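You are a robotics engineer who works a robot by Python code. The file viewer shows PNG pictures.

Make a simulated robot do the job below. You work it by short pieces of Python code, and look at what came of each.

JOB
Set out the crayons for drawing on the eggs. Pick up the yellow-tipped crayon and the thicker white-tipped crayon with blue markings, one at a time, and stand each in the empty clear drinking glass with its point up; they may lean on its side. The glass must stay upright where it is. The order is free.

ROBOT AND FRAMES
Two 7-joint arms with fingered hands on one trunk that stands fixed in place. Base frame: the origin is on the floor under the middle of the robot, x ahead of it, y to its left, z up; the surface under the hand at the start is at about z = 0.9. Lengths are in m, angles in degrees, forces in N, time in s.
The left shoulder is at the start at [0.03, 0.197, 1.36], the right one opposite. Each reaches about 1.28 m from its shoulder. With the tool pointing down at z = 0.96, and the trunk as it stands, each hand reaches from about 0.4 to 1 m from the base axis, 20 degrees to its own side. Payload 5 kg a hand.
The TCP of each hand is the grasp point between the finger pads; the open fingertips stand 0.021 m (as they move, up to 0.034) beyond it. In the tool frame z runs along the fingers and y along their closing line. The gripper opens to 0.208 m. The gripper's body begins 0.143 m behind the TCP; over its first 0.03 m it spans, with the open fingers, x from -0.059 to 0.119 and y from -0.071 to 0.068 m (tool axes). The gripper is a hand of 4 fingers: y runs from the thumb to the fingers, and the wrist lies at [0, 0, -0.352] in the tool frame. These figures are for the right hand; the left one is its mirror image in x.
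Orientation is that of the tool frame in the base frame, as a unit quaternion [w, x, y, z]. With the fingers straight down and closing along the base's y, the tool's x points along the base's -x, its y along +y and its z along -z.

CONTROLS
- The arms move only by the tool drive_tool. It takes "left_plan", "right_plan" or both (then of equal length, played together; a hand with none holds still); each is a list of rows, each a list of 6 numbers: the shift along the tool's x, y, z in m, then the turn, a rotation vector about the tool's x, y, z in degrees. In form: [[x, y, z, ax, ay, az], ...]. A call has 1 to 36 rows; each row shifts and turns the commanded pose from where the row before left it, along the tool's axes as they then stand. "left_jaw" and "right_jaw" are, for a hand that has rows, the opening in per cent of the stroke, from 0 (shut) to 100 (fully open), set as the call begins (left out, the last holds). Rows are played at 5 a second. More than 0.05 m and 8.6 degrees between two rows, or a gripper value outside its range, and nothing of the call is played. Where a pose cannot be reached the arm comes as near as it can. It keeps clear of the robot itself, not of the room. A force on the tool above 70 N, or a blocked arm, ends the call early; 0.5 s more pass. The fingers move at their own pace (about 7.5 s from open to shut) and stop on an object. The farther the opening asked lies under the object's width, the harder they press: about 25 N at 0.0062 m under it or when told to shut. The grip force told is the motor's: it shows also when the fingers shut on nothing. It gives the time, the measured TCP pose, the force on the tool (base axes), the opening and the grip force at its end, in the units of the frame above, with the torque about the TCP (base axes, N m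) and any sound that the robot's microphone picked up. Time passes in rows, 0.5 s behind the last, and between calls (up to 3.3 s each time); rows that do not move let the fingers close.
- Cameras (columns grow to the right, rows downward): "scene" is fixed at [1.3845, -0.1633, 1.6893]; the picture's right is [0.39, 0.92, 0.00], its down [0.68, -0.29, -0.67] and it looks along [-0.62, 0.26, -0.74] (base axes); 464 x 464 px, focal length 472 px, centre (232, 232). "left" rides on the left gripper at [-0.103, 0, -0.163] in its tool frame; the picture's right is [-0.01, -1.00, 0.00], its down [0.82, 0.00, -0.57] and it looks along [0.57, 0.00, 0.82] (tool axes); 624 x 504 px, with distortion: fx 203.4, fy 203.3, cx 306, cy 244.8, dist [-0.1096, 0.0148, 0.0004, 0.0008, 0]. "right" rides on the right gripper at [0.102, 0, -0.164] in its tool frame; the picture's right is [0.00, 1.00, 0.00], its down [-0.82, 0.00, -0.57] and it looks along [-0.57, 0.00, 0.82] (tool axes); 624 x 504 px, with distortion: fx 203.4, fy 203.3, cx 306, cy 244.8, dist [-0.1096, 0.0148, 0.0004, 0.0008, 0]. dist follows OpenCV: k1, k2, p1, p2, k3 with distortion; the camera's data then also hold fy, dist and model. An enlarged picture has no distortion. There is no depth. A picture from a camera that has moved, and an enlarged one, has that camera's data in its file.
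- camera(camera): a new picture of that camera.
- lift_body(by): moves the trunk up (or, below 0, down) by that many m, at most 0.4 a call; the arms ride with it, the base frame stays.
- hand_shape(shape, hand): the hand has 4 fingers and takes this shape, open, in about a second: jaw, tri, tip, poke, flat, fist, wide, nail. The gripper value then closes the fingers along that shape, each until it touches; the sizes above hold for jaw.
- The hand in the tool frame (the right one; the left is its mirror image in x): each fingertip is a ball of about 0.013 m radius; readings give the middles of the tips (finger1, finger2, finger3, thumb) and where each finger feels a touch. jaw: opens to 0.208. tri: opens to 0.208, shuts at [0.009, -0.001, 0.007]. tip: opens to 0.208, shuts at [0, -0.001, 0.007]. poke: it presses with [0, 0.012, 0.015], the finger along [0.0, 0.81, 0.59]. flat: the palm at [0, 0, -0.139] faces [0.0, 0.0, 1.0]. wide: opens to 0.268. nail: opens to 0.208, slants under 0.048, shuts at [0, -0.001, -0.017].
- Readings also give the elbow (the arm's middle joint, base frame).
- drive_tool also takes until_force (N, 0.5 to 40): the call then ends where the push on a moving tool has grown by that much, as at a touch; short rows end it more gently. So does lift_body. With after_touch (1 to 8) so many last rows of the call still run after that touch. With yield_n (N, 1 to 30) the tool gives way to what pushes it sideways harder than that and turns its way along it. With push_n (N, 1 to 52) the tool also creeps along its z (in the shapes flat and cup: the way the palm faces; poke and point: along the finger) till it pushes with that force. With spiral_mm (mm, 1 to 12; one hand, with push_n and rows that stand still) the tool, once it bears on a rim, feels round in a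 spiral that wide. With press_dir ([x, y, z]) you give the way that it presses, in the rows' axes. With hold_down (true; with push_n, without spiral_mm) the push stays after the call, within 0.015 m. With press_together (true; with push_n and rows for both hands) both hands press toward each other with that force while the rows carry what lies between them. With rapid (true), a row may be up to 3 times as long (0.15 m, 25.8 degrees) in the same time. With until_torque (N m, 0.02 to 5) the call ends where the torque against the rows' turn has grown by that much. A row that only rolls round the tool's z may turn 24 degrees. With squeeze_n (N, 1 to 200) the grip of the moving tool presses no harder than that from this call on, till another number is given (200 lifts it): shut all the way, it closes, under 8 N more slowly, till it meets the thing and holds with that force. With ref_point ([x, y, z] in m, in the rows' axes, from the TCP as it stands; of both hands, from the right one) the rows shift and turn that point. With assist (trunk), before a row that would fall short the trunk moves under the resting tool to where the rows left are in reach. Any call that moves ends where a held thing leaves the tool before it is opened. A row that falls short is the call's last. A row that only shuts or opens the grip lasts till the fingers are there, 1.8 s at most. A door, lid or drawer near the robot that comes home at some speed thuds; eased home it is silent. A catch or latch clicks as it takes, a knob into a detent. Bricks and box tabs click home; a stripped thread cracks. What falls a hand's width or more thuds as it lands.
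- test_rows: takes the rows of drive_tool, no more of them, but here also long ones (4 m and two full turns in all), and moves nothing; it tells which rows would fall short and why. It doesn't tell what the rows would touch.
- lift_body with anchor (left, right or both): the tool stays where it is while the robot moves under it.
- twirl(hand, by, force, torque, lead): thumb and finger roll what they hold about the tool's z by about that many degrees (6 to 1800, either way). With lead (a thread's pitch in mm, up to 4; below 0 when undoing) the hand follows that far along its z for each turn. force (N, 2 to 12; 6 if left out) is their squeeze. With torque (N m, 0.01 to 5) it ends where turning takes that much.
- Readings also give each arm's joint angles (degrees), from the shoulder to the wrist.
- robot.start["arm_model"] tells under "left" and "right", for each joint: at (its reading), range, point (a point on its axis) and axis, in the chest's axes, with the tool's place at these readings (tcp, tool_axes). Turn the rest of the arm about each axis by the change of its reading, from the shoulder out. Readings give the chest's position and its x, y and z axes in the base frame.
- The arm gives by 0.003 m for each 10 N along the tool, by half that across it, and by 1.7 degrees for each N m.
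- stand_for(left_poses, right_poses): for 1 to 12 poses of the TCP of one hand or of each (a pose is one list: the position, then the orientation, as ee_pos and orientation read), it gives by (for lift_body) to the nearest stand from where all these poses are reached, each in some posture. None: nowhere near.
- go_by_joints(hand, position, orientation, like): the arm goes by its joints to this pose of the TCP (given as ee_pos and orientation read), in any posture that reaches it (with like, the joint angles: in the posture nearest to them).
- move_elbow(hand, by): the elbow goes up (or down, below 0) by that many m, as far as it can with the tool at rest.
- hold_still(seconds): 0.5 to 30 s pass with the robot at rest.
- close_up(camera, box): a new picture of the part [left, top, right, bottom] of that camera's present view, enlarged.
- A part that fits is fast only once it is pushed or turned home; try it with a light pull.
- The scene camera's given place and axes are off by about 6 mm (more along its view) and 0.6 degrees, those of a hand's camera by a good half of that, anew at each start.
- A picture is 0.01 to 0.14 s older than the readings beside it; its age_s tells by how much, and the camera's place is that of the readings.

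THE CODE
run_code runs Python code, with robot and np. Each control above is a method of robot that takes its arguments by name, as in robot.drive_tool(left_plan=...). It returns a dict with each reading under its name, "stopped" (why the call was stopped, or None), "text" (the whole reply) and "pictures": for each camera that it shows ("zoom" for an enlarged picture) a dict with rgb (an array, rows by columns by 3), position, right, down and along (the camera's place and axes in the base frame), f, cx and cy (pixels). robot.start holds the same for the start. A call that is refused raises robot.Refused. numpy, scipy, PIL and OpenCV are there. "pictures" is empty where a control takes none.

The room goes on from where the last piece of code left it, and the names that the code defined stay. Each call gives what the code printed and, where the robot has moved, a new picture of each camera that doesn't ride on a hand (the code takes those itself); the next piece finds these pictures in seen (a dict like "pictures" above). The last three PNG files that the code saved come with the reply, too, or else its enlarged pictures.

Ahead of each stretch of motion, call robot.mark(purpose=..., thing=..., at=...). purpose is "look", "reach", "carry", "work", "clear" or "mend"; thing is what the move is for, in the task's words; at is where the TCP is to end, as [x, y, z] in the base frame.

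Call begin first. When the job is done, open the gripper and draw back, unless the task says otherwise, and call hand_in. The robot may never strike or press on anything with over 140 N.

Request:
begin()

```text
The code runs in /workdir/runs/start0.
clock: 0.0
left_ee_pos: [0.6664, 0.5853, 1.1461]
left_orientation: [-0.002, 0.0, 1.0, -0.001]
left_ft_force: [-0.2, 0.0, -0.1]
left_moment: [-0.02, 0.0, -0.02]
left_gripper_width: 0.2078
left_gripper_force: 0.1
left_shape: jaw
left_fingertips: [[-0.0367, 0.1163, 0.0082], [-0.0004, 0.1174, 0.0085], [0.0364, 0.1165, 0.0083], [-0.0002, -0.12, 0.0061]]
left_joint angles: [7.5, 32.7, -28.9, 81.8, -2.2, 58.1, 60.1]
left_elbow: [0.3132, 0.3843, 1.6996]
right_ee_pos: [0.7671, -0.189, 1.2087]
right_orientation: [-0.001, 0.0, 1.0, 0.0]
right_ft_force: [0.7, -0.3, -0.4]
right_moment: [0.01, 0.01, -0.03]
right_gripper_width: 0.208
right_gripper_force: 0.1
right_shape: jaw
right_fingertips: [[0.0369, 0.1165, 0.0089], [-0.0003, 0.1162, 0.0096], [-0.037, 0.1157, 0.009], [0.0003, -0.1189, 0.006]]
right_joint angles: [-4.6, 36.9, 2.2, 80.5, -23.2, 66.5, -73.6]
right_elbow: [0.3538, -0.295, 1.7056]
trunk travel left (down, up): [-0.213, 0.277]
chest position: [0.0064, 0.0017, 1.3596]
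chest axes: [[1.0, 0.0004, -0.0043], [-0.0004, 1.0, -0.0012], [0.0043, 0.0012, 1.0]]
at 0 s; pictures: scene
```

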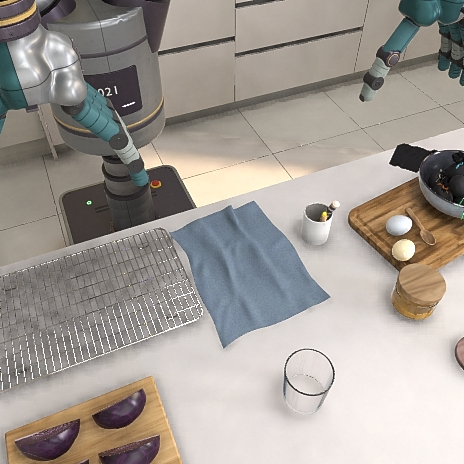

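```python
from PIL import Image
import json
print(robot.start.keys())
def save(p,name,scale=1):
    im=Image.fromarray(p['rgb'])
    if scale!=1: im=im.resize((int(im.width*scale),int(im.height*scale)),Image.LANCZOS)
    im.save(name)
r=robot.close_up(camera='scene',box=[280,180,360,260]); z1=r['pictures']['zoom']; save(z1,'z1.png')
print({k:v for k,v in z1.items() if k!='rgb'}, z1['rgb'].shape)
r=robot.camera(camera='left'); L0=r['pictures']['left']; save(L0,'l0.png',1.5)
r=robot.camera(camera='right'); R0=r['pictures']['right']; save(R0,'r0.png',1.5)
print({k:v for k,v in L0.items() if k!='rgb'})
print(robot.start['arm_model'])
```

```text
dict_keys(['stopped', 'text', 'clock', 'left_ee_pos', 'left_orientation', 'left_ft_force', 'left_moment', 'left_gripper_width', 'left_gripper_force', 'left_shape', 'left_fingertips', 'left_joint angles', 'left_elbow', 'right_ee_pos', 'right_orientation', 'right_ft_force', 'right_moment', 'right_gripper_width', 'right_gripper_force', 'right_shape', 'right_fingertips', 'right_joint angles', 'right_elbow', 'trunk travel left (down, up)', 'chest position', 'chest axes', 'pictures', 'arm_model'])
{'position': array([ 1.3845, -0.1633,  1.6893]), 'right': array([0.3925, 0.9198, 0.    ]), 'down': array([ 0.6838, -0.2918, -0.6687]), 'along': array([-0.6151,  0.2625, -0.7435]), 'f': 2740.3, 'cx': -278.4, 'cy': 301.6, 'age_s': 0.038} (464, 464, 3)
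{'position': array([0.7706, 0.5849, 1.3102]), 'right': array([ 0.0043, -1.    ,  0.0018]), 'down': array([-0.8196, -0.0025,  0.573 ]), 'along': array([-0.5729, -0.004 , -0.8196]), 'f': 203.4, 'cx': 306.0, 'cy': 244.8, 'fy': 203.3, 'dist': array([-0.1096,  0.0148,  0.0004,  0.0008,  0.    ]), 'model': 'radial', 'age_s': 0.024}
{'left': {'at': [7.48, 32.74, -28.86, 81.76, -2.21, 58.13, 60.06], 'range': [[-129.0, 129.0], [-84.0, 118.0], [-147.0, 147.0], [2.0, 147.0], [-164.0, 164.0], [-115.0, 115.0], [-172.0, 172.0]], 'point': [[0.0248, 0.1344, -0.1652], [0.0241, 0.1953, 0.0021], [0.1006, 0.246, 0.1124], [0.3079, 0.3807, 0.3423], [0.431, 0.4535, 0.3053], [0.6532, 0.5811, 0.1486], [0.6537, 0.5811, 0.0786]], 'axis': [[-0.0041, 0.3418, 0.9398], [-0.1287, 0.9318, -0.3394], [-0.5329, -0.3536, -0.7688], [-0.5164, 0.8556, -0.0356], [-0.7398, -0.4248, 0.5218], [-0.4994, 0.8663, -0.0028], [-0.0077, -0.0012, 1.0]], 'slides': [False, False, False, False, False, False, False], 'tcp': [0.6559, 0.5815, -0.2035], 'tool_axes': [[-1.0, -0.0004, -0.0077], [-0.0004, 1.0, 0.0012], [0.0077, 0.0012, -1.0]]}, 'right': {'at': [-4.58, 36.91, 2.17, 80.49, -23.24, 66.54, -73.62], 'range': [[-129.0, 129.0], [-84.0, 118.0], [-147.0, 147.0], [2.0, 147.0], [-164.0, 164.0], [-115.0, 115.0], [-172.0, 172.0]], 'point': [[0.0248, -0.1373, -0.1655], [0.0241, -0.1985, 0.0016], [0.1095, -0.2315, 0.1121], [0.3432, -0.2956, 0.3473], [0.4876, -0.2708, 0.3285], [0.7528, -0.1928, 0.2112], [0.7534, -0.1927, 0.1412]], 'axis': [[0.0041, 0.344, -0.939], [-0.0813, 0.936, 0.3426], [0.5953, -0.2301, 0.7699], [-0.1116, 0.9252, 0.3627], [0.8831, 0.2597, -0.3907], [-0.2823, 0.9593, -0.0006], [0.0079, 0.0017, -1.0]], 'slides': [False, False, False, False, False, False, False], 'tcp': [0.7556, -0.1922, -0.1409], 'tool_axes': [[-1.0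, -0.0004, -0.0079], [-0.0004, 1.0, 0.0017], [0.0079, 0.0017, -1.0]]}}
at 0 s; pictures: z1.png, l0.png, r0.png
```

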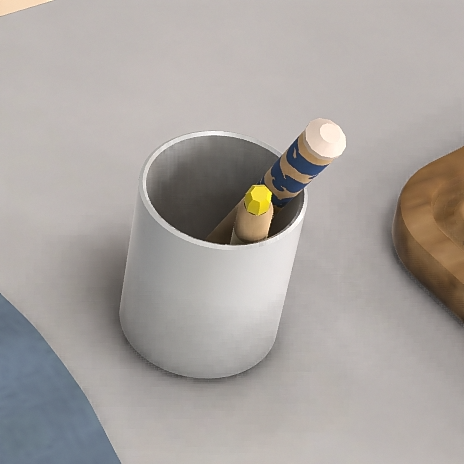

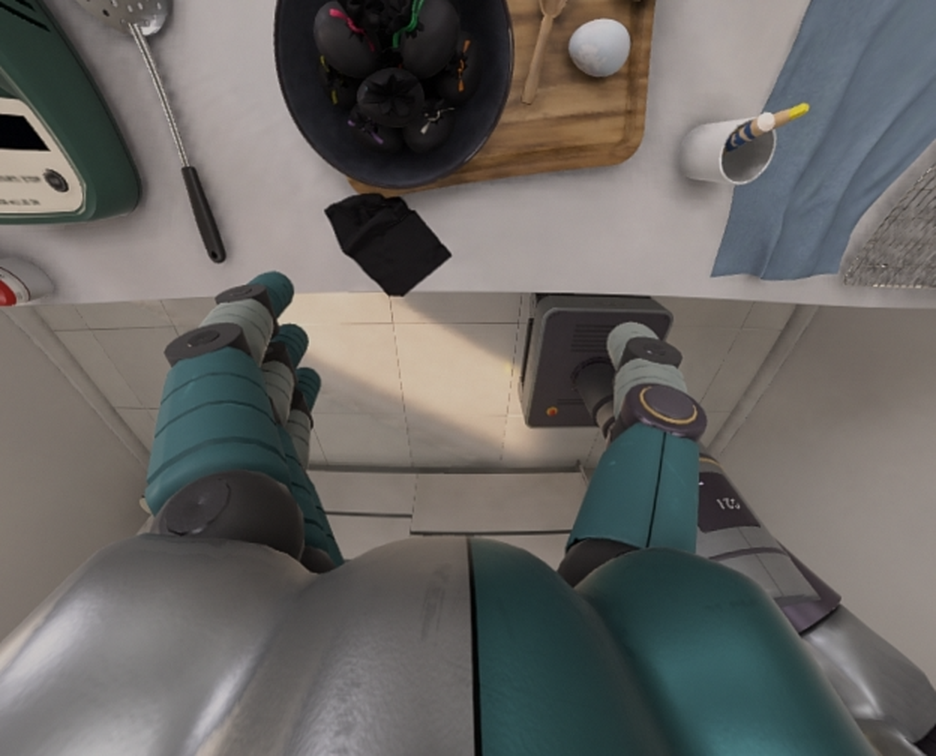

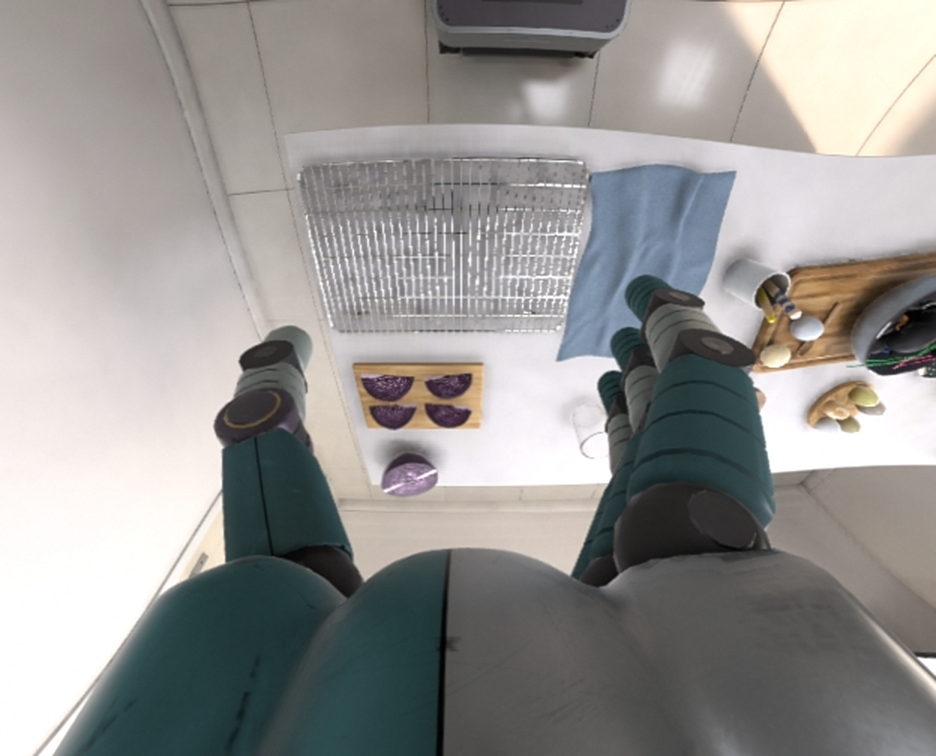

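```python
r=robot.close_up(camera='left',box=[448,50,548,150]); zl=r['pictures']['zoom']; save(zl,'zl.png',1.5)
r=robot.close_up(camera='right',box=[474,155,554,235]); zr=r['pictures']['zoom']; save(zr,'zr.png',1.5)
r=robot.close_up(camera='scene',box=[265,338,353,426]); zg=r['pictures']['zoom']; save(zg,'zg.png',2)
for z in (zl,zr,zg): print({k:v for k,v in z.items() if k!='rgb'}, z['rgb'].shape)
```

```text
{'position': array([0.7706, 0.5849, 1.3102]), 'right': array([ 0.0043, -1.    ,  0.0018]), 'down': array([-0.8196, -0.0025,  0.573 ]), 'along': array([-0.5729, -0.004 , -0.8196]), 'f': 724.5, 'cx': -501.1, 'cy': 870.2, 'age_s': 0.024} (503, 624, 3)
{'position': array([ 0.6637, -0.1888,  1.3753]), 'right': array([ 0.0037,  1.    , -0.0012]), 'down': array([ 0.8206, -0.0023,  0.5715]), 'along': array([ 0.5715, -0.003 , -0.8206]), 'f': 1033.6, 'cx': -916.5, 'cy': 557.4, 'age_s': 0.043} (503, 624, 3)
{'position': array([ 1.3845, -0.1633,  1.6893]), 'right': array([0.3925, 0.9198, 0.    ]), 'down': array([ 0.6838, -0.2918, -0.6687]), 'along': array([-0.6151,  0.2625, -0.7435]), 'f': 2491.2, 'cx': -174.0, 'cy': -558.9, 'age_s': 0.038} (464, 464, 3)
at 0 s; pictures: zl.png, zr.png, zg.png
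```

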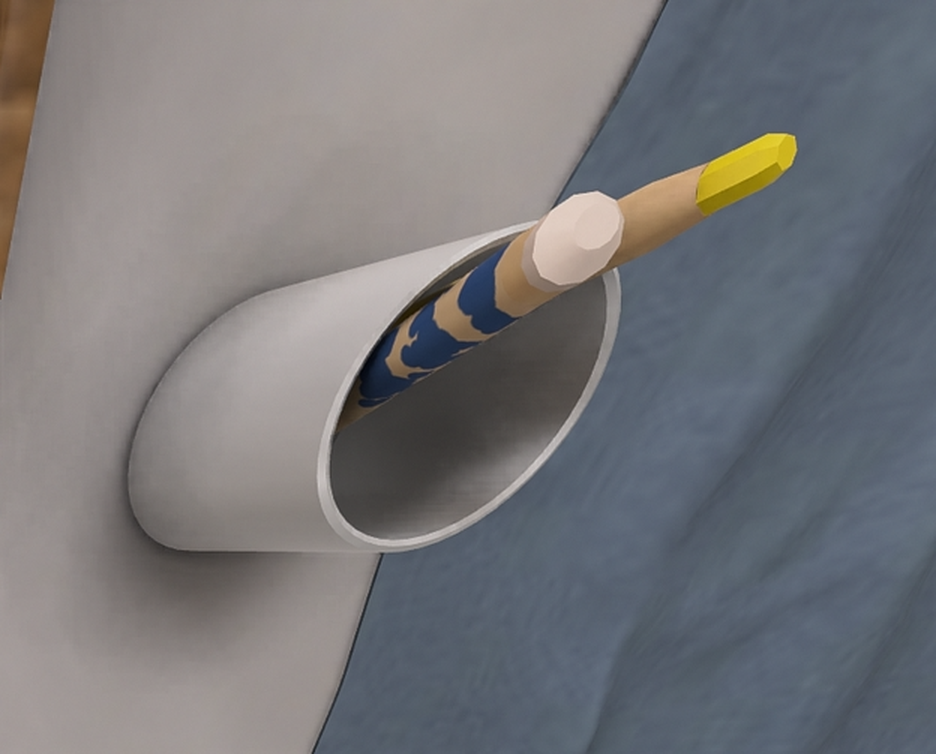

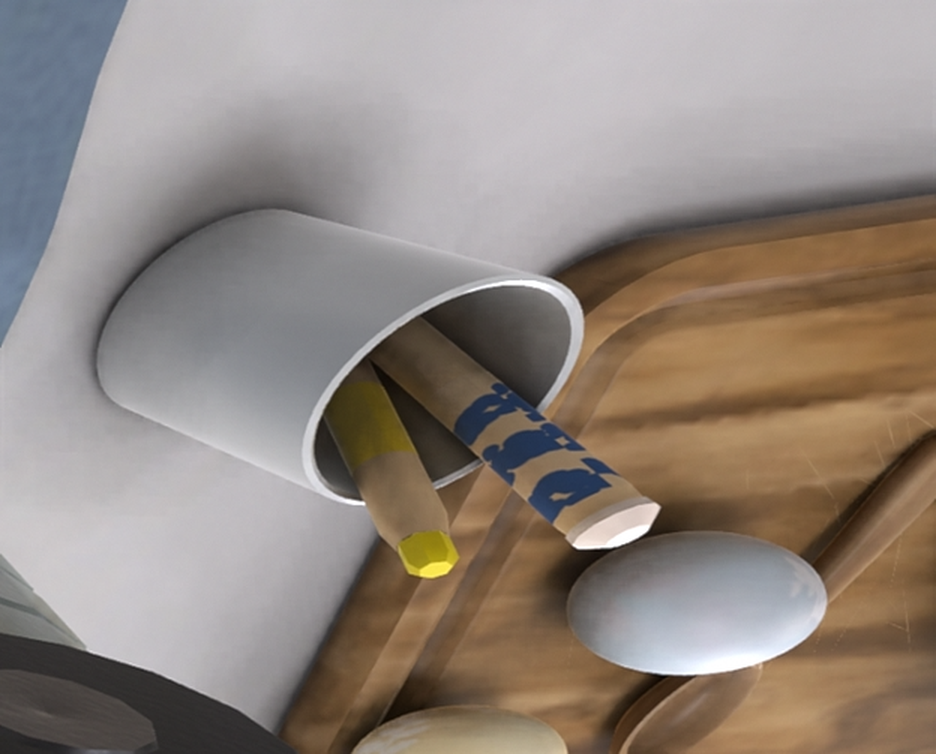

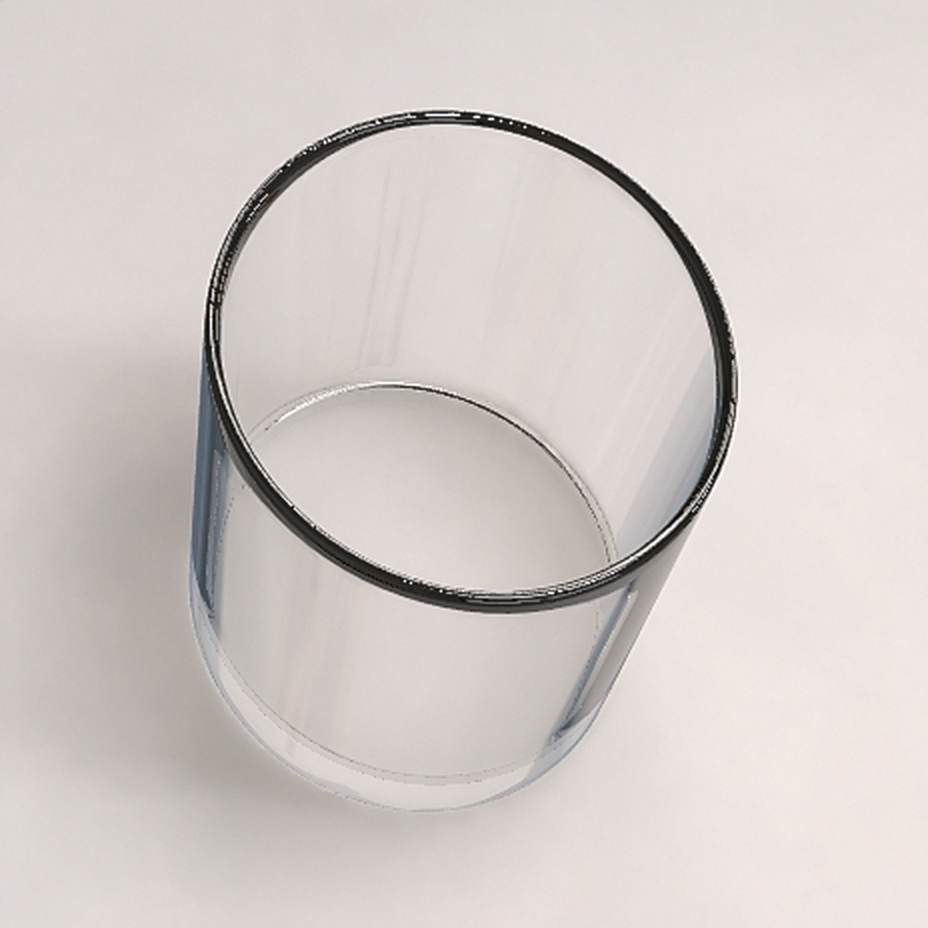

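```python
import cv2
from scipy.optimize import least_squares
from scipy.spatial.transform import Rotation as Rot, Slerp
def ray(p,u,v,s=1):
    u=(u+0.5)/s-0.5; v=(v+0.5)/s-0.5
    x=(u-p['cx'])/p['f']; y=(v-p['cy'])/p.get('fy',p['f'])
    if 'dist' in p:
        K=np.array([[p['f'],0,p['cx']],[0,p['fy'],p['cy']],[0,0,1]])
        x,y=cv2.undistortPointsIter(np.array([[[u,v]]],float),K,np.array(p['dist']),None,None,(3,100,1e-9))[0,0]
    d=p['along']+x*p['right']+y*p['down']
    return np.array(p['position']),d/np.linalg.norm(d)
def proj(p,X,s=1):
    X=np.atleast_2d(X)-p['position']
    z=X@p['along']; x=X@p['right']/z; y=X@p['down']/z
    if 'dist' in p:
        k1,k2,p1,p2,k3=p['dist']; r2=x*x+y*y; q=1+k1*r2+k2*r2*r2
        x,y=x*q+2*p1*x*y+p2*(r2+2*x*x), y*q+p1*(r2+2*y*y)+2*p2*x*y
    return (np.stack([p['cx']+p['f']*x,p['cy']+p.get('fy',p['f'])*y],1)+0.5)*s-0.5
def tri(rays):
    A=np.zeros((3,3));b=np.zeros(3)
    for o,d in rays:
        M=np.eye(3)-np.outer(d,d);A+=M;b+=M@o
    X=np.linalg.solve(A,b)
    return X,[np.round(np.cross(np.cross(d,X-o),d),4) for o,d in rays]
def onz(r,z):
    o,d=r; return o+d*(z-o[2])/d[2]
np.set_printoptions(precision=4,suppress=True)
Y=tri([ray(z1,258,195),ray(zl,787,150,1.5),ray(zr,433,569,1.5)]);print(Y)
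W=tri([ray(z1,329,133),ray(zl,597,228,1.5),ray(zr,628,535,1.5)]);print(W)
print(tri([ray(zl,787,150,1.5),ray(zr,433,569,1.5)]),tri([ray(zl,597,228,1.5),ray(zr,628,535,1.5)]))
r=robot.close_up(camera='scene',box=[295,190,350,245]); z2=r['pictures']['zoom']; save(z2,'z2.png',2)
r=robot.close_up(camera='right',box=[365,255,435,320]); zrg=r['pictures']['zoom']; save(zrg,'zrg.png',1.5)
```

```text
(array([0.8385, 0.277 , 1.0009]), [array([-0.0016,  0.0029,  0.0031]), array([ 0.0017, -0.0001,  0.0005]), array([-0.0001, -0.0028, -0.0036])])
(array([0.8263, 0.3123, 1.0069]), [array([-0.0016,  0.0028,  0.0032]), array([ 0.0019, -0.0002,  0.0005]), array([-0.0003, -0.0026, -0.0037])])
(array([0.8374, 0.2801, 1.0039]), [array([ 0.0013, -0.0001,  0.0004]), array([-0.0013,  0.0001, -0.0004])]) (array([0.8252, 0.3153, 1.0101]), [array([ 0.0014, -0.0002,  0.0004]), array([-0.0014,  0.0002, -0.0004])])
at 0 s; pictures: z2.png, zrg.png
```

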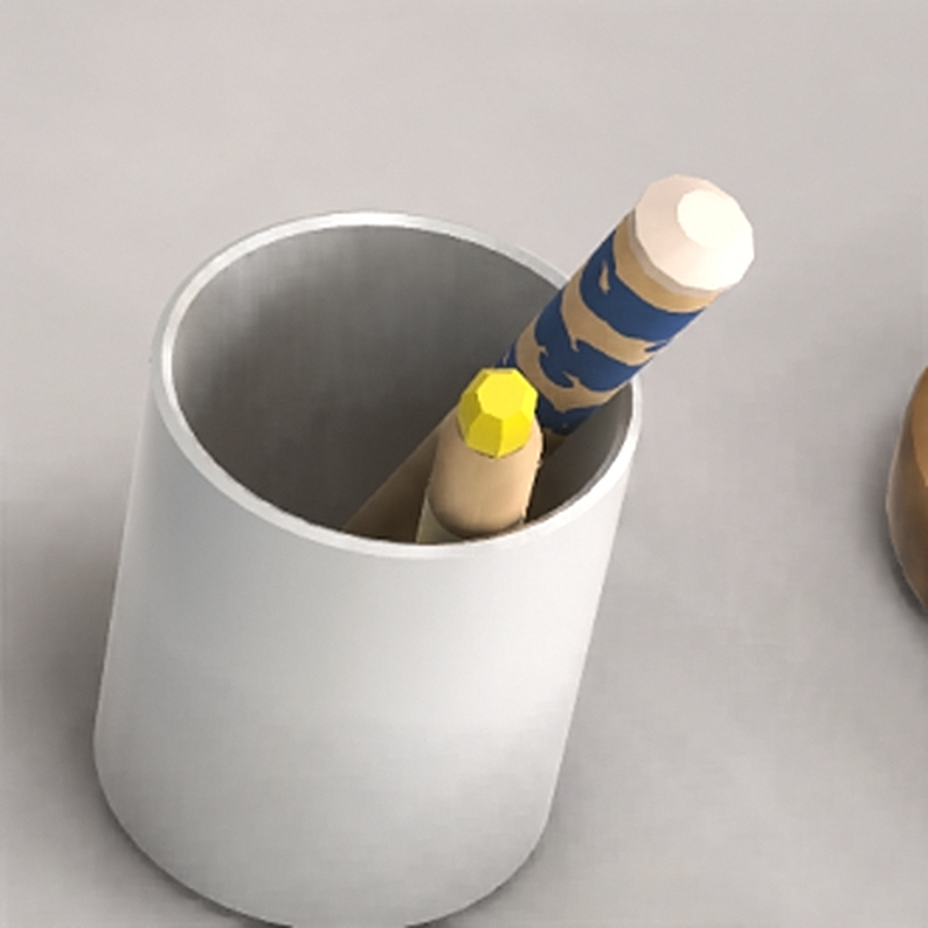

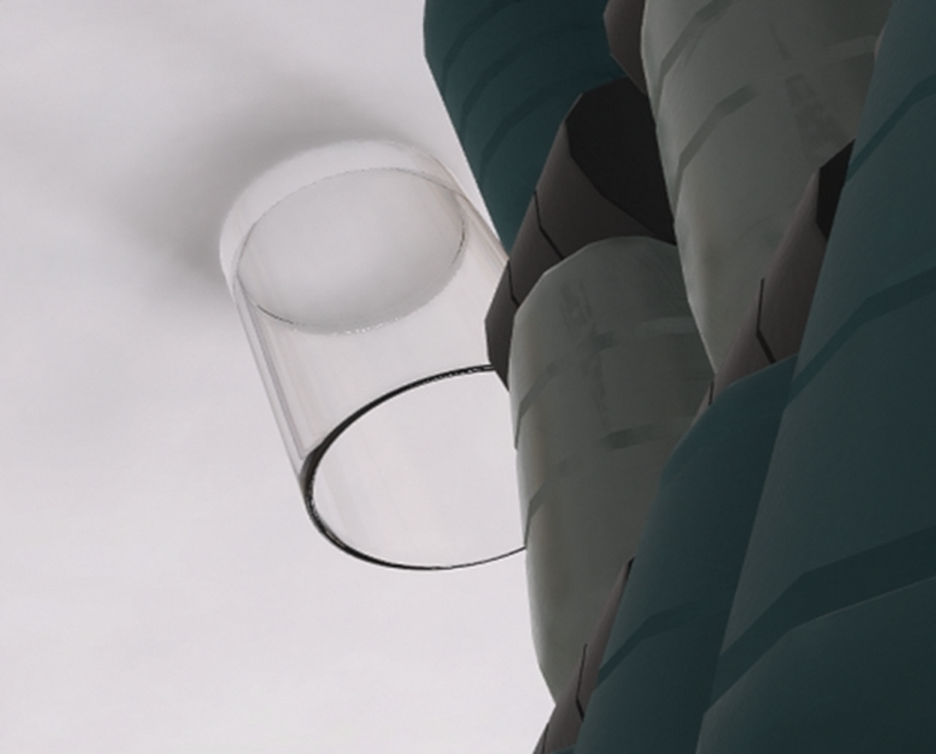

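```python
def adj(p,e):
    q=dict(p); R=Rot.from_rotvec(e[3:]).as_matrix()
    q['position']=p['position']+e[:3]
    for k in('right','down','along'): q[k]=R@p[k]
    return q
circ={
'cr':[('s',z2,2,[(152,360),(190,270),(270,225),(370,210),(470,228),(540,263),(643,410),(620,480),(560,530),(430,558),(300,535),(200,465)]),
      ('l',zl,1.5,[(319,480),(335,525),(390,552),(460,535),(540,465),(600,370),(621,295),(345,380),(400,305),(460,252),(520,224)]),
      ('r',zr,1.5,[(304,455),(320,492),(355,505),(584,320),(565,287),(520,274),(450,288),(380,330),(325,390),(565,380)])],
'cb':[('s',z1,1,[(120,320),(135,350),(165,370),(205,378),(245,370),(270,350)]),
      ('l',zl,1.5,[(129,480),(140,525),(180,549),(150,400),(200,335),(250,298)]),
      ('r',zr,1.5,[(97,360),(110,395),(120,305),(170,252),(230,217),(275,209)])],
'gr':[('s',zg,2,[(205,320),(240,205),(320,137),(440,110),(560,133),(660,200),(725,310),(737,390),(700,520),(620,587),(500,612),(380,587),(280,520),(220,420)]),
      ('r',zrg,1.5,[(301,490),(325,440),(400,387),(480,366),(330,540),(420,571),(520,550)])],
'gb':[('s',zg,2,[(190,610),(215,700),(290,775),(420,811),(520,785),(590,720)]),
      ('r',zrg,1.5,[(220,245),(245,190),(300,155),(370,140),(425,150)])]}
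pts={'Y':[('s',z2,2,(503,396)),('l',zl,1.5,(787,150)),('r',zr,1.5,(433,569))],
     'W':[('s',z2,2,(706,218)),('l',zl,1.5,(597,228)),('r',zr,1.5,(628,535))]}
# silhouette points of the crayon bodies
sil={'W':[('s',z2,2,[(614,232),(560,296),(506,355),(440,428),(350,521),(712,305),(640,375),(570,437)]),
          ('l',zl,1.5,[(505,245),(450,290),(400,327),(550,300),(480,342),(400,393),(345,425)]),
          ('r',zr,1.5,[(375,362),(453,432),(530,502),(553,524),(424,318),(500,381),(560,430),(615,474)])],
     'Y':[('s',z2,2,[(432,470),(418,535),(540,465),(528,515)]),
          ('r',zr,1.5,[(326,418),(352,472),(370,510),(375,372),(398,415),(415,450),(437,495)]),
          ('l',zl,1.5,[(625,197),(625,262)])]}
def unpack(x):
    E={'s':x[0:6],'l':x[6:12],'r':x[12:18]}
    zt=x[18]; C={'cr':(x[19],x[20],x[21],x[22]),'cb':(x[19],x[20],zt,x[23]),'gr':(x[24],x[25],x[26],x[27]),'gb':(x[24],x[25],zt,x[28])}
    P={'Y':x[29:32],'W':x[32:35]}
    A={'Y':np.array([x[35],x[36],1]),'W':np.array([x[37],x[38],1])}; A={k:v/np.linalg.norm(v) for k,v in A.items()}
    Rr={'Y':x[39],'W':x[40]}
    return E,C,P,A,Rr
def res(x):
    E,C,P,A,Rr=unpack(x); o=[]
    for k,sp,sa in(('s',.005,.5),('l',.003,.3),('r',.003,.3)):
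        o+=list(E[k][:3]/sp)+list(E[k][3:]/np.radians(sa))
    for k,l in circ.items():
        cx,cy,cz,cr=C[k]
        for c,p,s,uv in l:
            q=adj(p,E[c])
            for u,v in uv:
                X=onz(ray(q,u,v,s),cz); o.append((np.hypot(X[0]-cx,X[1]-cy)-cr)/0.0007)
    for k,l in pts.items():
        for c,p,s,(u,v) in l:
            oo,d=ray(adj(p,E[c]),u,v,s); o+=list(np.cross(d,P[k]-oo)/0.0004)
    for k,l in sil.items():
        for c,p,s,uv in l:
            q=adj(p,E[c])
            for u,v in uv:
                oo,d=ray(q,u,v,s); n=np.cross(d,A[k]); n/=np.linalg.norm(n)
                o.append((abs(n@(P[k]-oo))-Rr[k])/0.0005)
    return np.array(o)
x0=np.r_[np.zeros(18),0.9,0.79,0.28,0.97,0.03,0.03,1.07,0.12,0.99,0.04,0.035,Y[0],W[0],0.5,0,0.3,0.4,0.006,0.007]
sol=least_squares(res,x0,x_scale=0.01); E,C,P,A,Rr=unpack(sol.x)
print(sol.cost,len(sol.fun)); print(E);print({k:np.array(v) for k,v in C.items()});print(P,A,Rr)
print(np.round(sol.fun,1))
print(np.sqrt(np.diag(np.linalg.inv(sol.jac.T@sol.jac)))[18:])
```

```text
144.84345935358425 155
{'s': array([-0.0081,  0.0004, -0.0003,  0.0059,  0.0002, -0.0049]), 'l': array([ 0.0013, -0.0008,  0.0001, -0.0023, -0.0013,  0.0014]), 'r': array([ 0.0016,  0.0007,  0.0001, -0.0016,  0.0002,  0.0032])}
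{'cr': array([0.8035, 0.2898, 0.9711, 0.0307]), 'cb': array([0.8035, 0.2898, 0.9   , 0.0303]), 'gr': array([1.1176, 0.086 , 0.9906, 0.04  ]), 'gb': array([1.1176, 0.086 , 0.9   , 0.0345])}
{'Y': array([0.839 , 0.2802, 1.0041]), 'W': array([0.8259, 0.3139, 1.0107])} {'Y': array([ 0.454 , -0.1678,  0.875 ]), 'W': array([0.354 , 0.1163, 0.928 ])} {'Y': np.float64(0.00566508109589419), 'W': np.float64(0.006819956417393396)}
[-1.6  0.1 -0.1  0.7  0.  -0.6  0.4 -0.3  0.  -0.4 -0.2  0.3  0.5  0.2
  0.  -0.3  0.   0.6 -0.1  0.6  0.3  0.5 -0.1 -0.9  0.2  0.3  0.2 -0.4
 -0.1 -0.9 -0.2 -0.7  0.   1.5 -0.7 -1.3  0.1  0.  -0.6 -0.  -0.  -0.5
  0.4  0.8  0.3 -0.1 -0.   0.9  0.7 -0.  -0.  -0.5  0.3  0.4  0.2  0.2
  0.6 -0.1  0.3  0.1 -0.  -0.7 -0.2  0.9  0.3 -0.6 -0.9 -0.  -0.2 -0.7
  0.2  0.  -0.3  0.2  0.5 -0.3 -0.5  0.6  0.6  0.   0.1  0.5 -0.5  1.
  0.1 -0.3 -0.3 -1.4  0.6 -0.1 -0.5  0.9  0.3 -0.9 -0.9  0.1  0.3  0.6
 -0.4 -0.1  0.6  1.1 -3.7 -3.2  2.9 -1.2  1.8  0.5 -0.8 -0.8  0.2 -0.7
 -0.6 -0.6 -0.3  0.2 -0.6  0.2 -0.   1.1  0.  -0.2 -0.6 -0.1  1.3  0.6
 -1.1  1.8 -0.6 -1.5  0.5 -0.1  0.2 -0.8 -0.9 -0.3  0.5  1.  -0.5 -0.4
 -0.2  0.3 -5.6 -9.3  2.1  8.   1.   0.4  0.  -0.2  0.7  0.8  1.   3.3
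 -2.2]
[0.0036 0.0024 0.0025 0.0033 0.0002 0.0004 0.0027 0.0025 0.0032 0.0003
 0.0005 0.0024 0.0025 0.0031 0.0024 0.0025 0.0031 0.0096 0.0115 0.0056
 0.0088 0.0001 0.0001]
at 0 s; pictures: none, as the robot has not moved
```

```python
r=robot.close_up(camera='left',box=[478,60,546,115]); zl2=r['pictures']['zoom']; save(zl2,'zl2.png',2)
r=robot.close_up(camera='right',box=[496,178,540,220]); zr2=r['pictures']['zoom']; save(zr2,'zr2.png',2)
r=robot.close_up(camera='scene',box=[312,198,342,228]); z3=r['pictures']['zoom']; save(z3,'z3.png',2)
```

```text
at 0 s; pictures: zl2.png, zr2.png, z3.png
```

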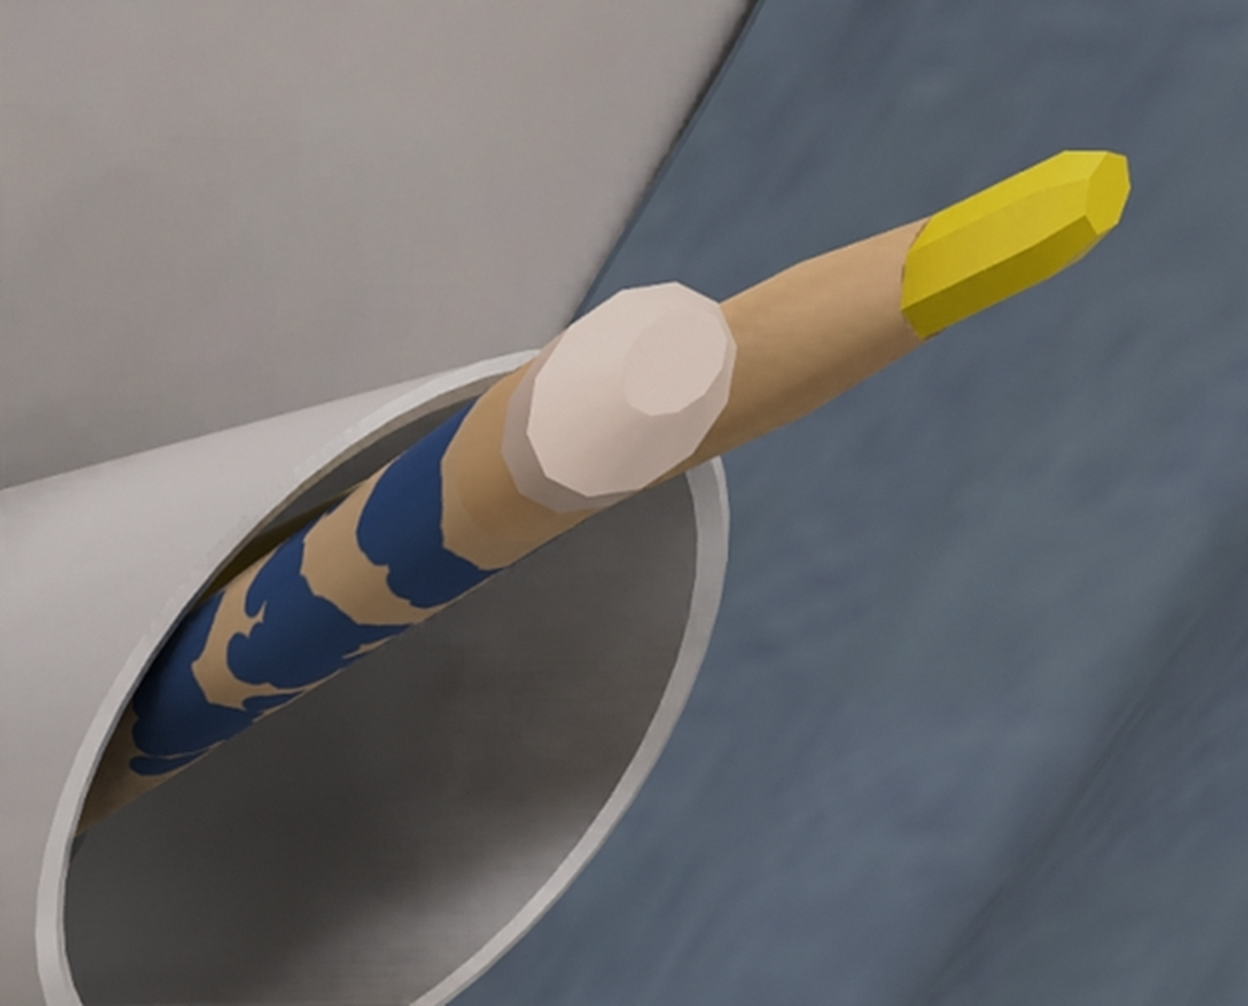

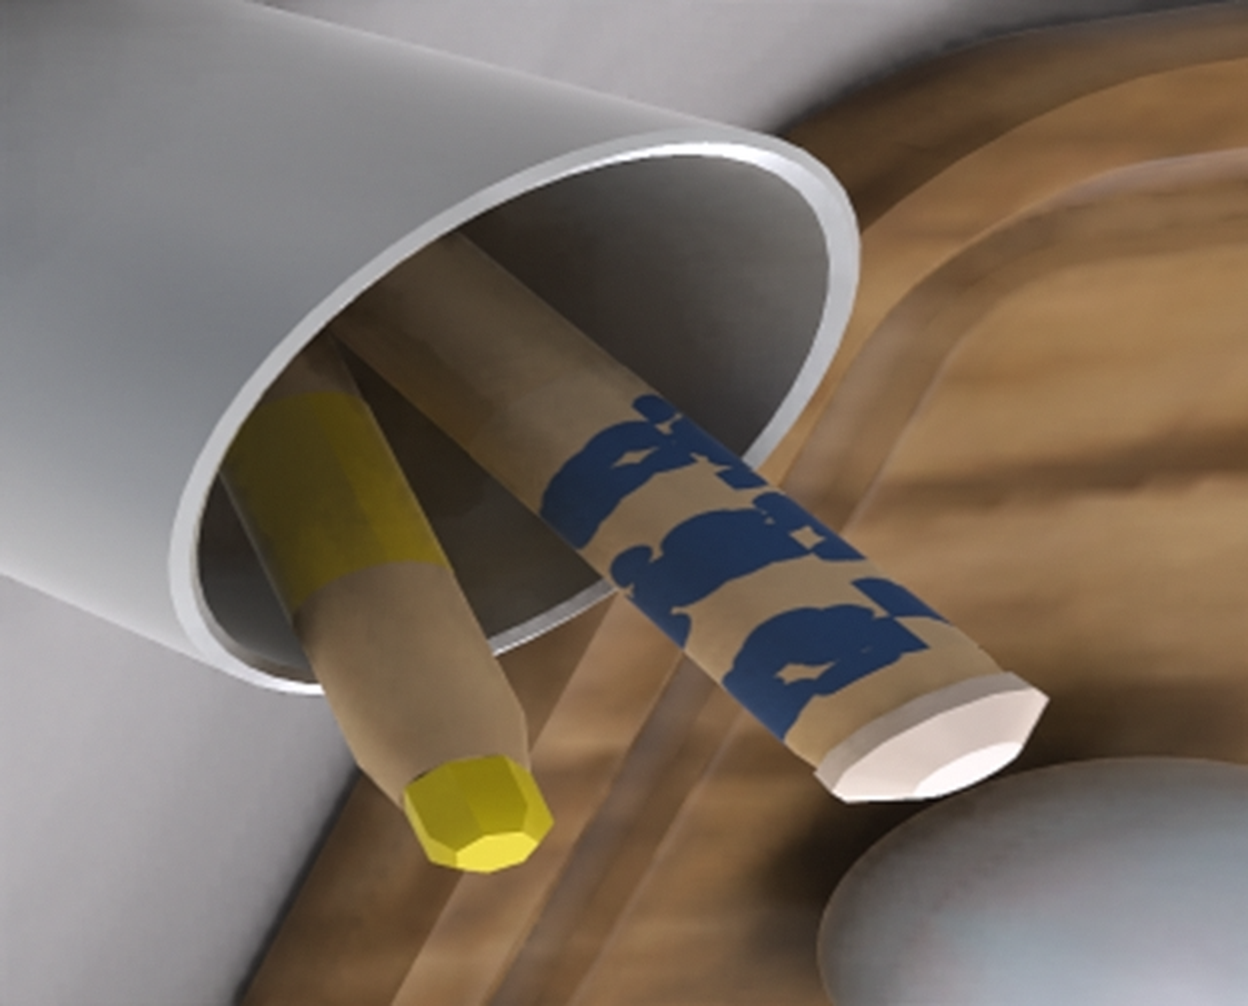

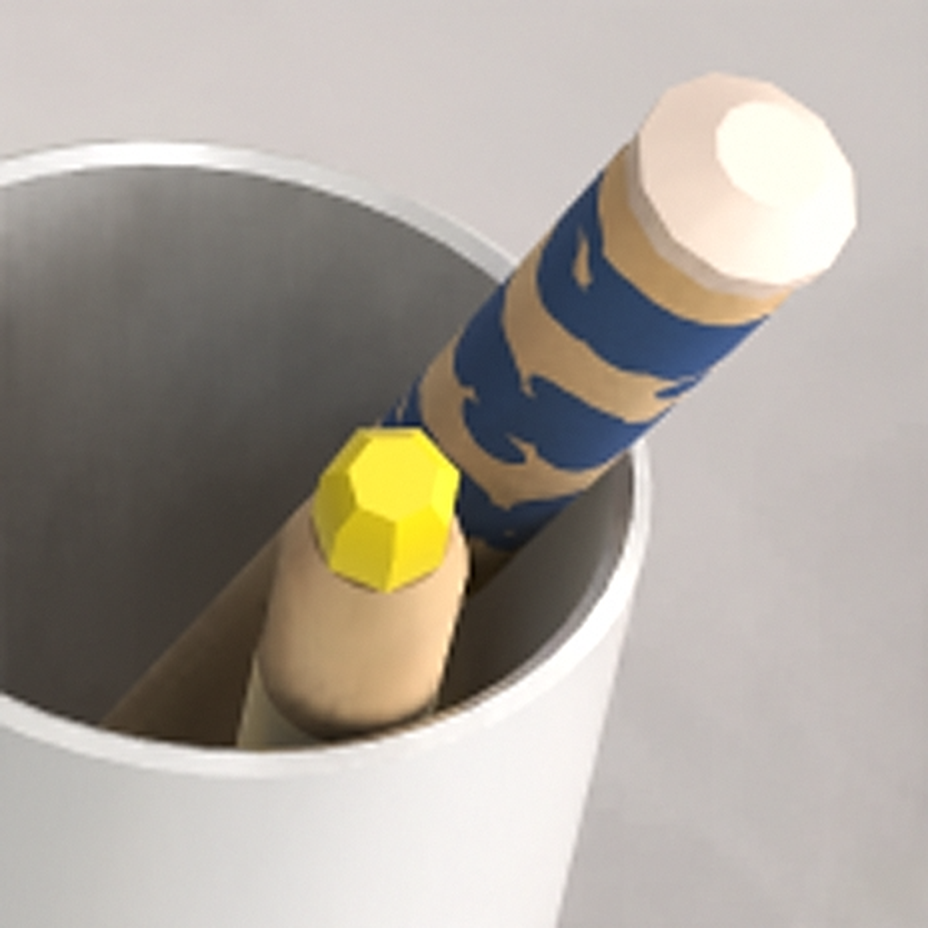

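```python
pts={'Y':[('s',z3,2,(393,478)),('l',zl2,2,(1108,193)),('r',zr2,2,(494,853))],
     'W':[('s',z3,2,(767,153)),('l',zl2,2,(675,362)),('r',zr2,2,(968,769))]}
sil={'W':[('s',z3,2,[(601,172),(505,283),(385,420),(270,540),(110,715),(769,318),(680,405),(520,552)]),
          ('l',zl2,2,[(472,402),(370,480),(250,568),(500,572),(300,695),(100,820)]),
          ('r',zr2,2,[(340,338),(541,516),(724,684),(785,743),(465,235),(675,400),(862,558),(950,624)])],
     'Y':[('s',z3,2,[(268,590),(240,735),(468,585),(440,700)]),
          ('r',zr2,2,[(222,478),(292,620),(340,725),(345,365),(400,468),(447,565),(505,680)]),
          ('l',zl2,2,[(730,298),(790,267),(720,455),(780,427),(330,500),(270,535)])]}
x0=sol.x.copy(); x0[35:37]=[0.45,-0.3]
sol=least_squares(res,x0,x_scale=0.01,loss='soft_l1'); E,C,P,A,Rr=unpack(sol.x)
print(sol.cost,len(sol.fun)); print(E);print({k:np.array(v) for k,v in C.items()});print(P,A,Rr)
print(np.round(sol.fun,1))
for k in 'YW':
    for z in (0.905,0.971):
        X=P[k]-A[k]*(P[k][2]-z)/A[k][2]; print(k,z,X,X[:2]-C['cr'][:2],np.linalg.norm(X[:2]-C['cr'][:2]),(P[k][2]-z)/A[k][2])
# yellow profile
q=adj(zl2,E['l'])
for uv in [(1060,152),(930,217),(925,339),(808,260),(820,408)]:
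    o,d=ray(q,*uv,2); n=np.cross(d,A['Y']); n/=np.linalg.norm(n)
    t=np.linalg.lstsq(np.c_[d,A['Y']],P['Y']-o,rcond=None)[0]
    print(uv,t[1],n@(P['Y']-o))
```

```text
16.865115560773447 158
{'s': array([-0.0037,  0.    ,  0.001 ,  0.0032,  0.0012, -0.0041]), 'l': array([ 0.0006,  0.0005,  0.0003, -0.0001, -0.0043,  0.0003]), 'r': array([ 0.0005, -0.0005, -0.0007, -0.0037, -0.0001,  0.0023])}
{'cr': array([0.8037, 0.2894, 0.968 , 0.0309]), 'cb': array([0.8037, 0.2894, 0.8964, 0.0305]), 'gr': array([1.1195, 0.085 , 0.9873, 0.0402]), 'gb': array([1.1195, 0.085 , 0.8964, 0.0348])}
{'Y': array([0.8382, 0.2786, 1.0023]), 'W': array([0.8262, 0.3137, 1.0079])} {'Y': array([ 0.3527, -0.2725,  0.8952]), 'W': array([0.3547, 0.112 , 0.9282])} {'Y': np.float64(0.006187018425486252), 'W': np.float64(0.006999590188015543)}
[-0.7  0.   0.2  0.4  0.1 -0.5  0.2  0.2  0.1 -0.  -0.8  0.   0.2 -0.2
 -0.2 -0.7 -0.   0.4 -0.1  0.6  0.3  0.4 -0.2 -1.   0.2  0.4  0.3 -0.4
 -0.2 -1.  -0.3 -0.7  0.1  1.6 -0.6 -1.1  0.4 -0.1 -0.6 -0.   0.1 -0.6
  0.1  0.5  0.2 -0.1  0.2  1.1  0.8  0.  -0.4 -0.4  0.3  0.3  0.  -0.
  0.3 -0.   0.3 -0.1  0.2 -0.3  0.2  0.8  0.1 -0.8 -1.  -0.  -0.1 -0.8
  0.2  0.  -0.3  0.2  0.5 -0.2 -0.4  0.8  0.7  0.1  0.1  0.4 -0.6  0.7
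 -0.  -0.3 -0.2 -1.6  0.5 -0.2 -0.4  1.   0.3 -0.9 -1.  -0.2  0.2  0.6
 -0.3 -0.   0.5  0.3 -0.1 -0.3 -0.1 -0.1  0.  -0.1  0.1  0.1  0.4 -0.2
 -0.4 -0.3  0.3 -0.3 -0.3  0.  -0.1  0.8  0.2 -0.5 -0.  -0.2  1.   0.4
 -1.4  1.  -0.  -0.8  0.4 -0.  -0.1 -0.7 -0.6  0.2  0.8 -1.3  0.  -0.2
  0.7  0.5 -0.2  0.3  0.7  0.1 -0.4 -0.2 -0.3  0.1 -0.1 -0.1  0.2  0.3
  0.  -0.  -0.  -0.9]
Y 0.905 [0.7998 0.3082 0.905 ] [-0.0038  0.0188] 0.0192010485440125 0.1087393831923988
Y 0.971 [0.8258 0.2881 0.971 ] [ 0.0222 -0.0013] 0.02221208088718327 0.035009469684268046
W 0.905 [0.7869 0.3013 0.905 ] [-0.0168  0.0119] 0.020549786431510658 0.11082714593418179
W 0.971 [0.8121 0.3092 0.971 ] [0.0085 0.0198] 0.021576162886168558 0.03972390093432602
(1060, 152) 0.002780258211124821 0.004788705240166473
(930, 217) 0.010220496779082943 0.004768347448045335
(925, 339) 0.010391513184367124 -0.0045278516898678706
(808, 260) 0.01763782949748046 0.00616851615740352
(820, 408) 0.016828655224455227 -0.006133476989767547
at 0 s; pictures: none, as the robot has not moved
```

```python
S0=robot.start['pictures']['scene']
sA,lA,rA=adj(S0,E['s']),adj(L0,E['l']),adj(R0,E['r'])
print('egg',tri([ray(sA,398,225),ray(lA,599,47,1.5),ray(rA,806,328,1.5)]))
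print('egg2',tri([ray(sA,403,250),ray(rA,775,355,1.5)]))
print('jar',onz(ray(sA,421,284),0.97),onz(ray(sA,414,304),0.9))
print('pan',[onz(ray(lA,u,v,1.5),0.98) for u,v in [(513,60),(400,187),(275,40),(480,145)]], onz(ray(sA,419,175),0.98))
robot.mark(purpose='reach',thing='white-tipped crayon with blue markings',at=[0.819,0.314,1.003])
r=robot.hand_shape(shape='tip',hand='left'); print(r['text']); last=r
r=robot.camera(camera='left'); L1=r['pictures']['left']; save(L1,'l1.png',1.5)
```

```text
egg (array([0.8806, 0.4514, 0.9341]), [array([ 0.0018,  0.0005, -0.0008]), array([-0.0018, -0.0012, -0.0001]), array([-0.0001,  0.0006,  0.0009])])
egg2 (array([0.9409, 0.4178, 0.9331]), [array([ 0.0001, -0.0002, -0.0002]), array([-0.0001,  0.0002,  0.0002])])
jar [1.0436 0.3695 0.97  ] [1.0448 0.3772 0.9   ]
pan [array([0.8554, 0.5404, 0.98  ]), array([0.754 , 0.6419, 0.98  ]), array([0.8759, 0.74  , 0.98  ]), array([0.7896, 0.566 , 0.98  ])] [0.7992 0.5536 0.98  ]
clock: 0.9
left_ee_pos: [0.6639, 0.5831, 1.1461]
left_orientation: [-0.002, 0.0, 1.0, -0.001]
left_ft_force: [-0.7, 0.3, 0.0]
left_moment: [0.05, 0.02, -0.02]
left_gripper_width: 0.2079
left_gripper_force: 0.1
left_shape: tip
left_fingertips: [[-0.0364, 0.1617, -0.018], [-0.0004, 0.1174, 0.0085], [0.0366, 0.1618, -0.0179], [-0.0002, -0.12, 0.0061]]
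left_joint angles: [7.5, 32.7, -28.9, 81.8, -2.2, 58.2, 60.1]
left_elbow: [0.3132, 0.3843, 1.6996]
right_ee_pos: [0.7652, -0.1888, 1.2092]
right_orientation: [-0.002, 0.0, 1.0, 0.0]
right_ft_force: [0.4, -0.9, -0.7]
right_moment: [0.03, 0.04, -0.02]
right_gripper_width: 0.208
right_gripper_force: 0.0
right_shape: jaw
right_fingertips: [[0.0369, 0.1165, 0.0089], [-0.0003, 0.1162, 0.0096], [-0.037, 0.1157, 0.009], [0.0003, -0.1189, 0.006]]
right_joint angles: [-4.6, 36.9, 2.1, 80.5, -23.3, 66.6, -73.6]
right_elbow: [0.3538, -0.295, 1.7056]
trunk travel left (down, up): [-0.213, 0.277]
chest position: [0.0064, 0.0016, 1.3596]
chest axes: [[1.0, 0.0, -0.0044], [0.0, 1.0, -0.0011], [0.0044, 0.0011, 1.0]]
at 1 s; pictures: scene, l1.png
```

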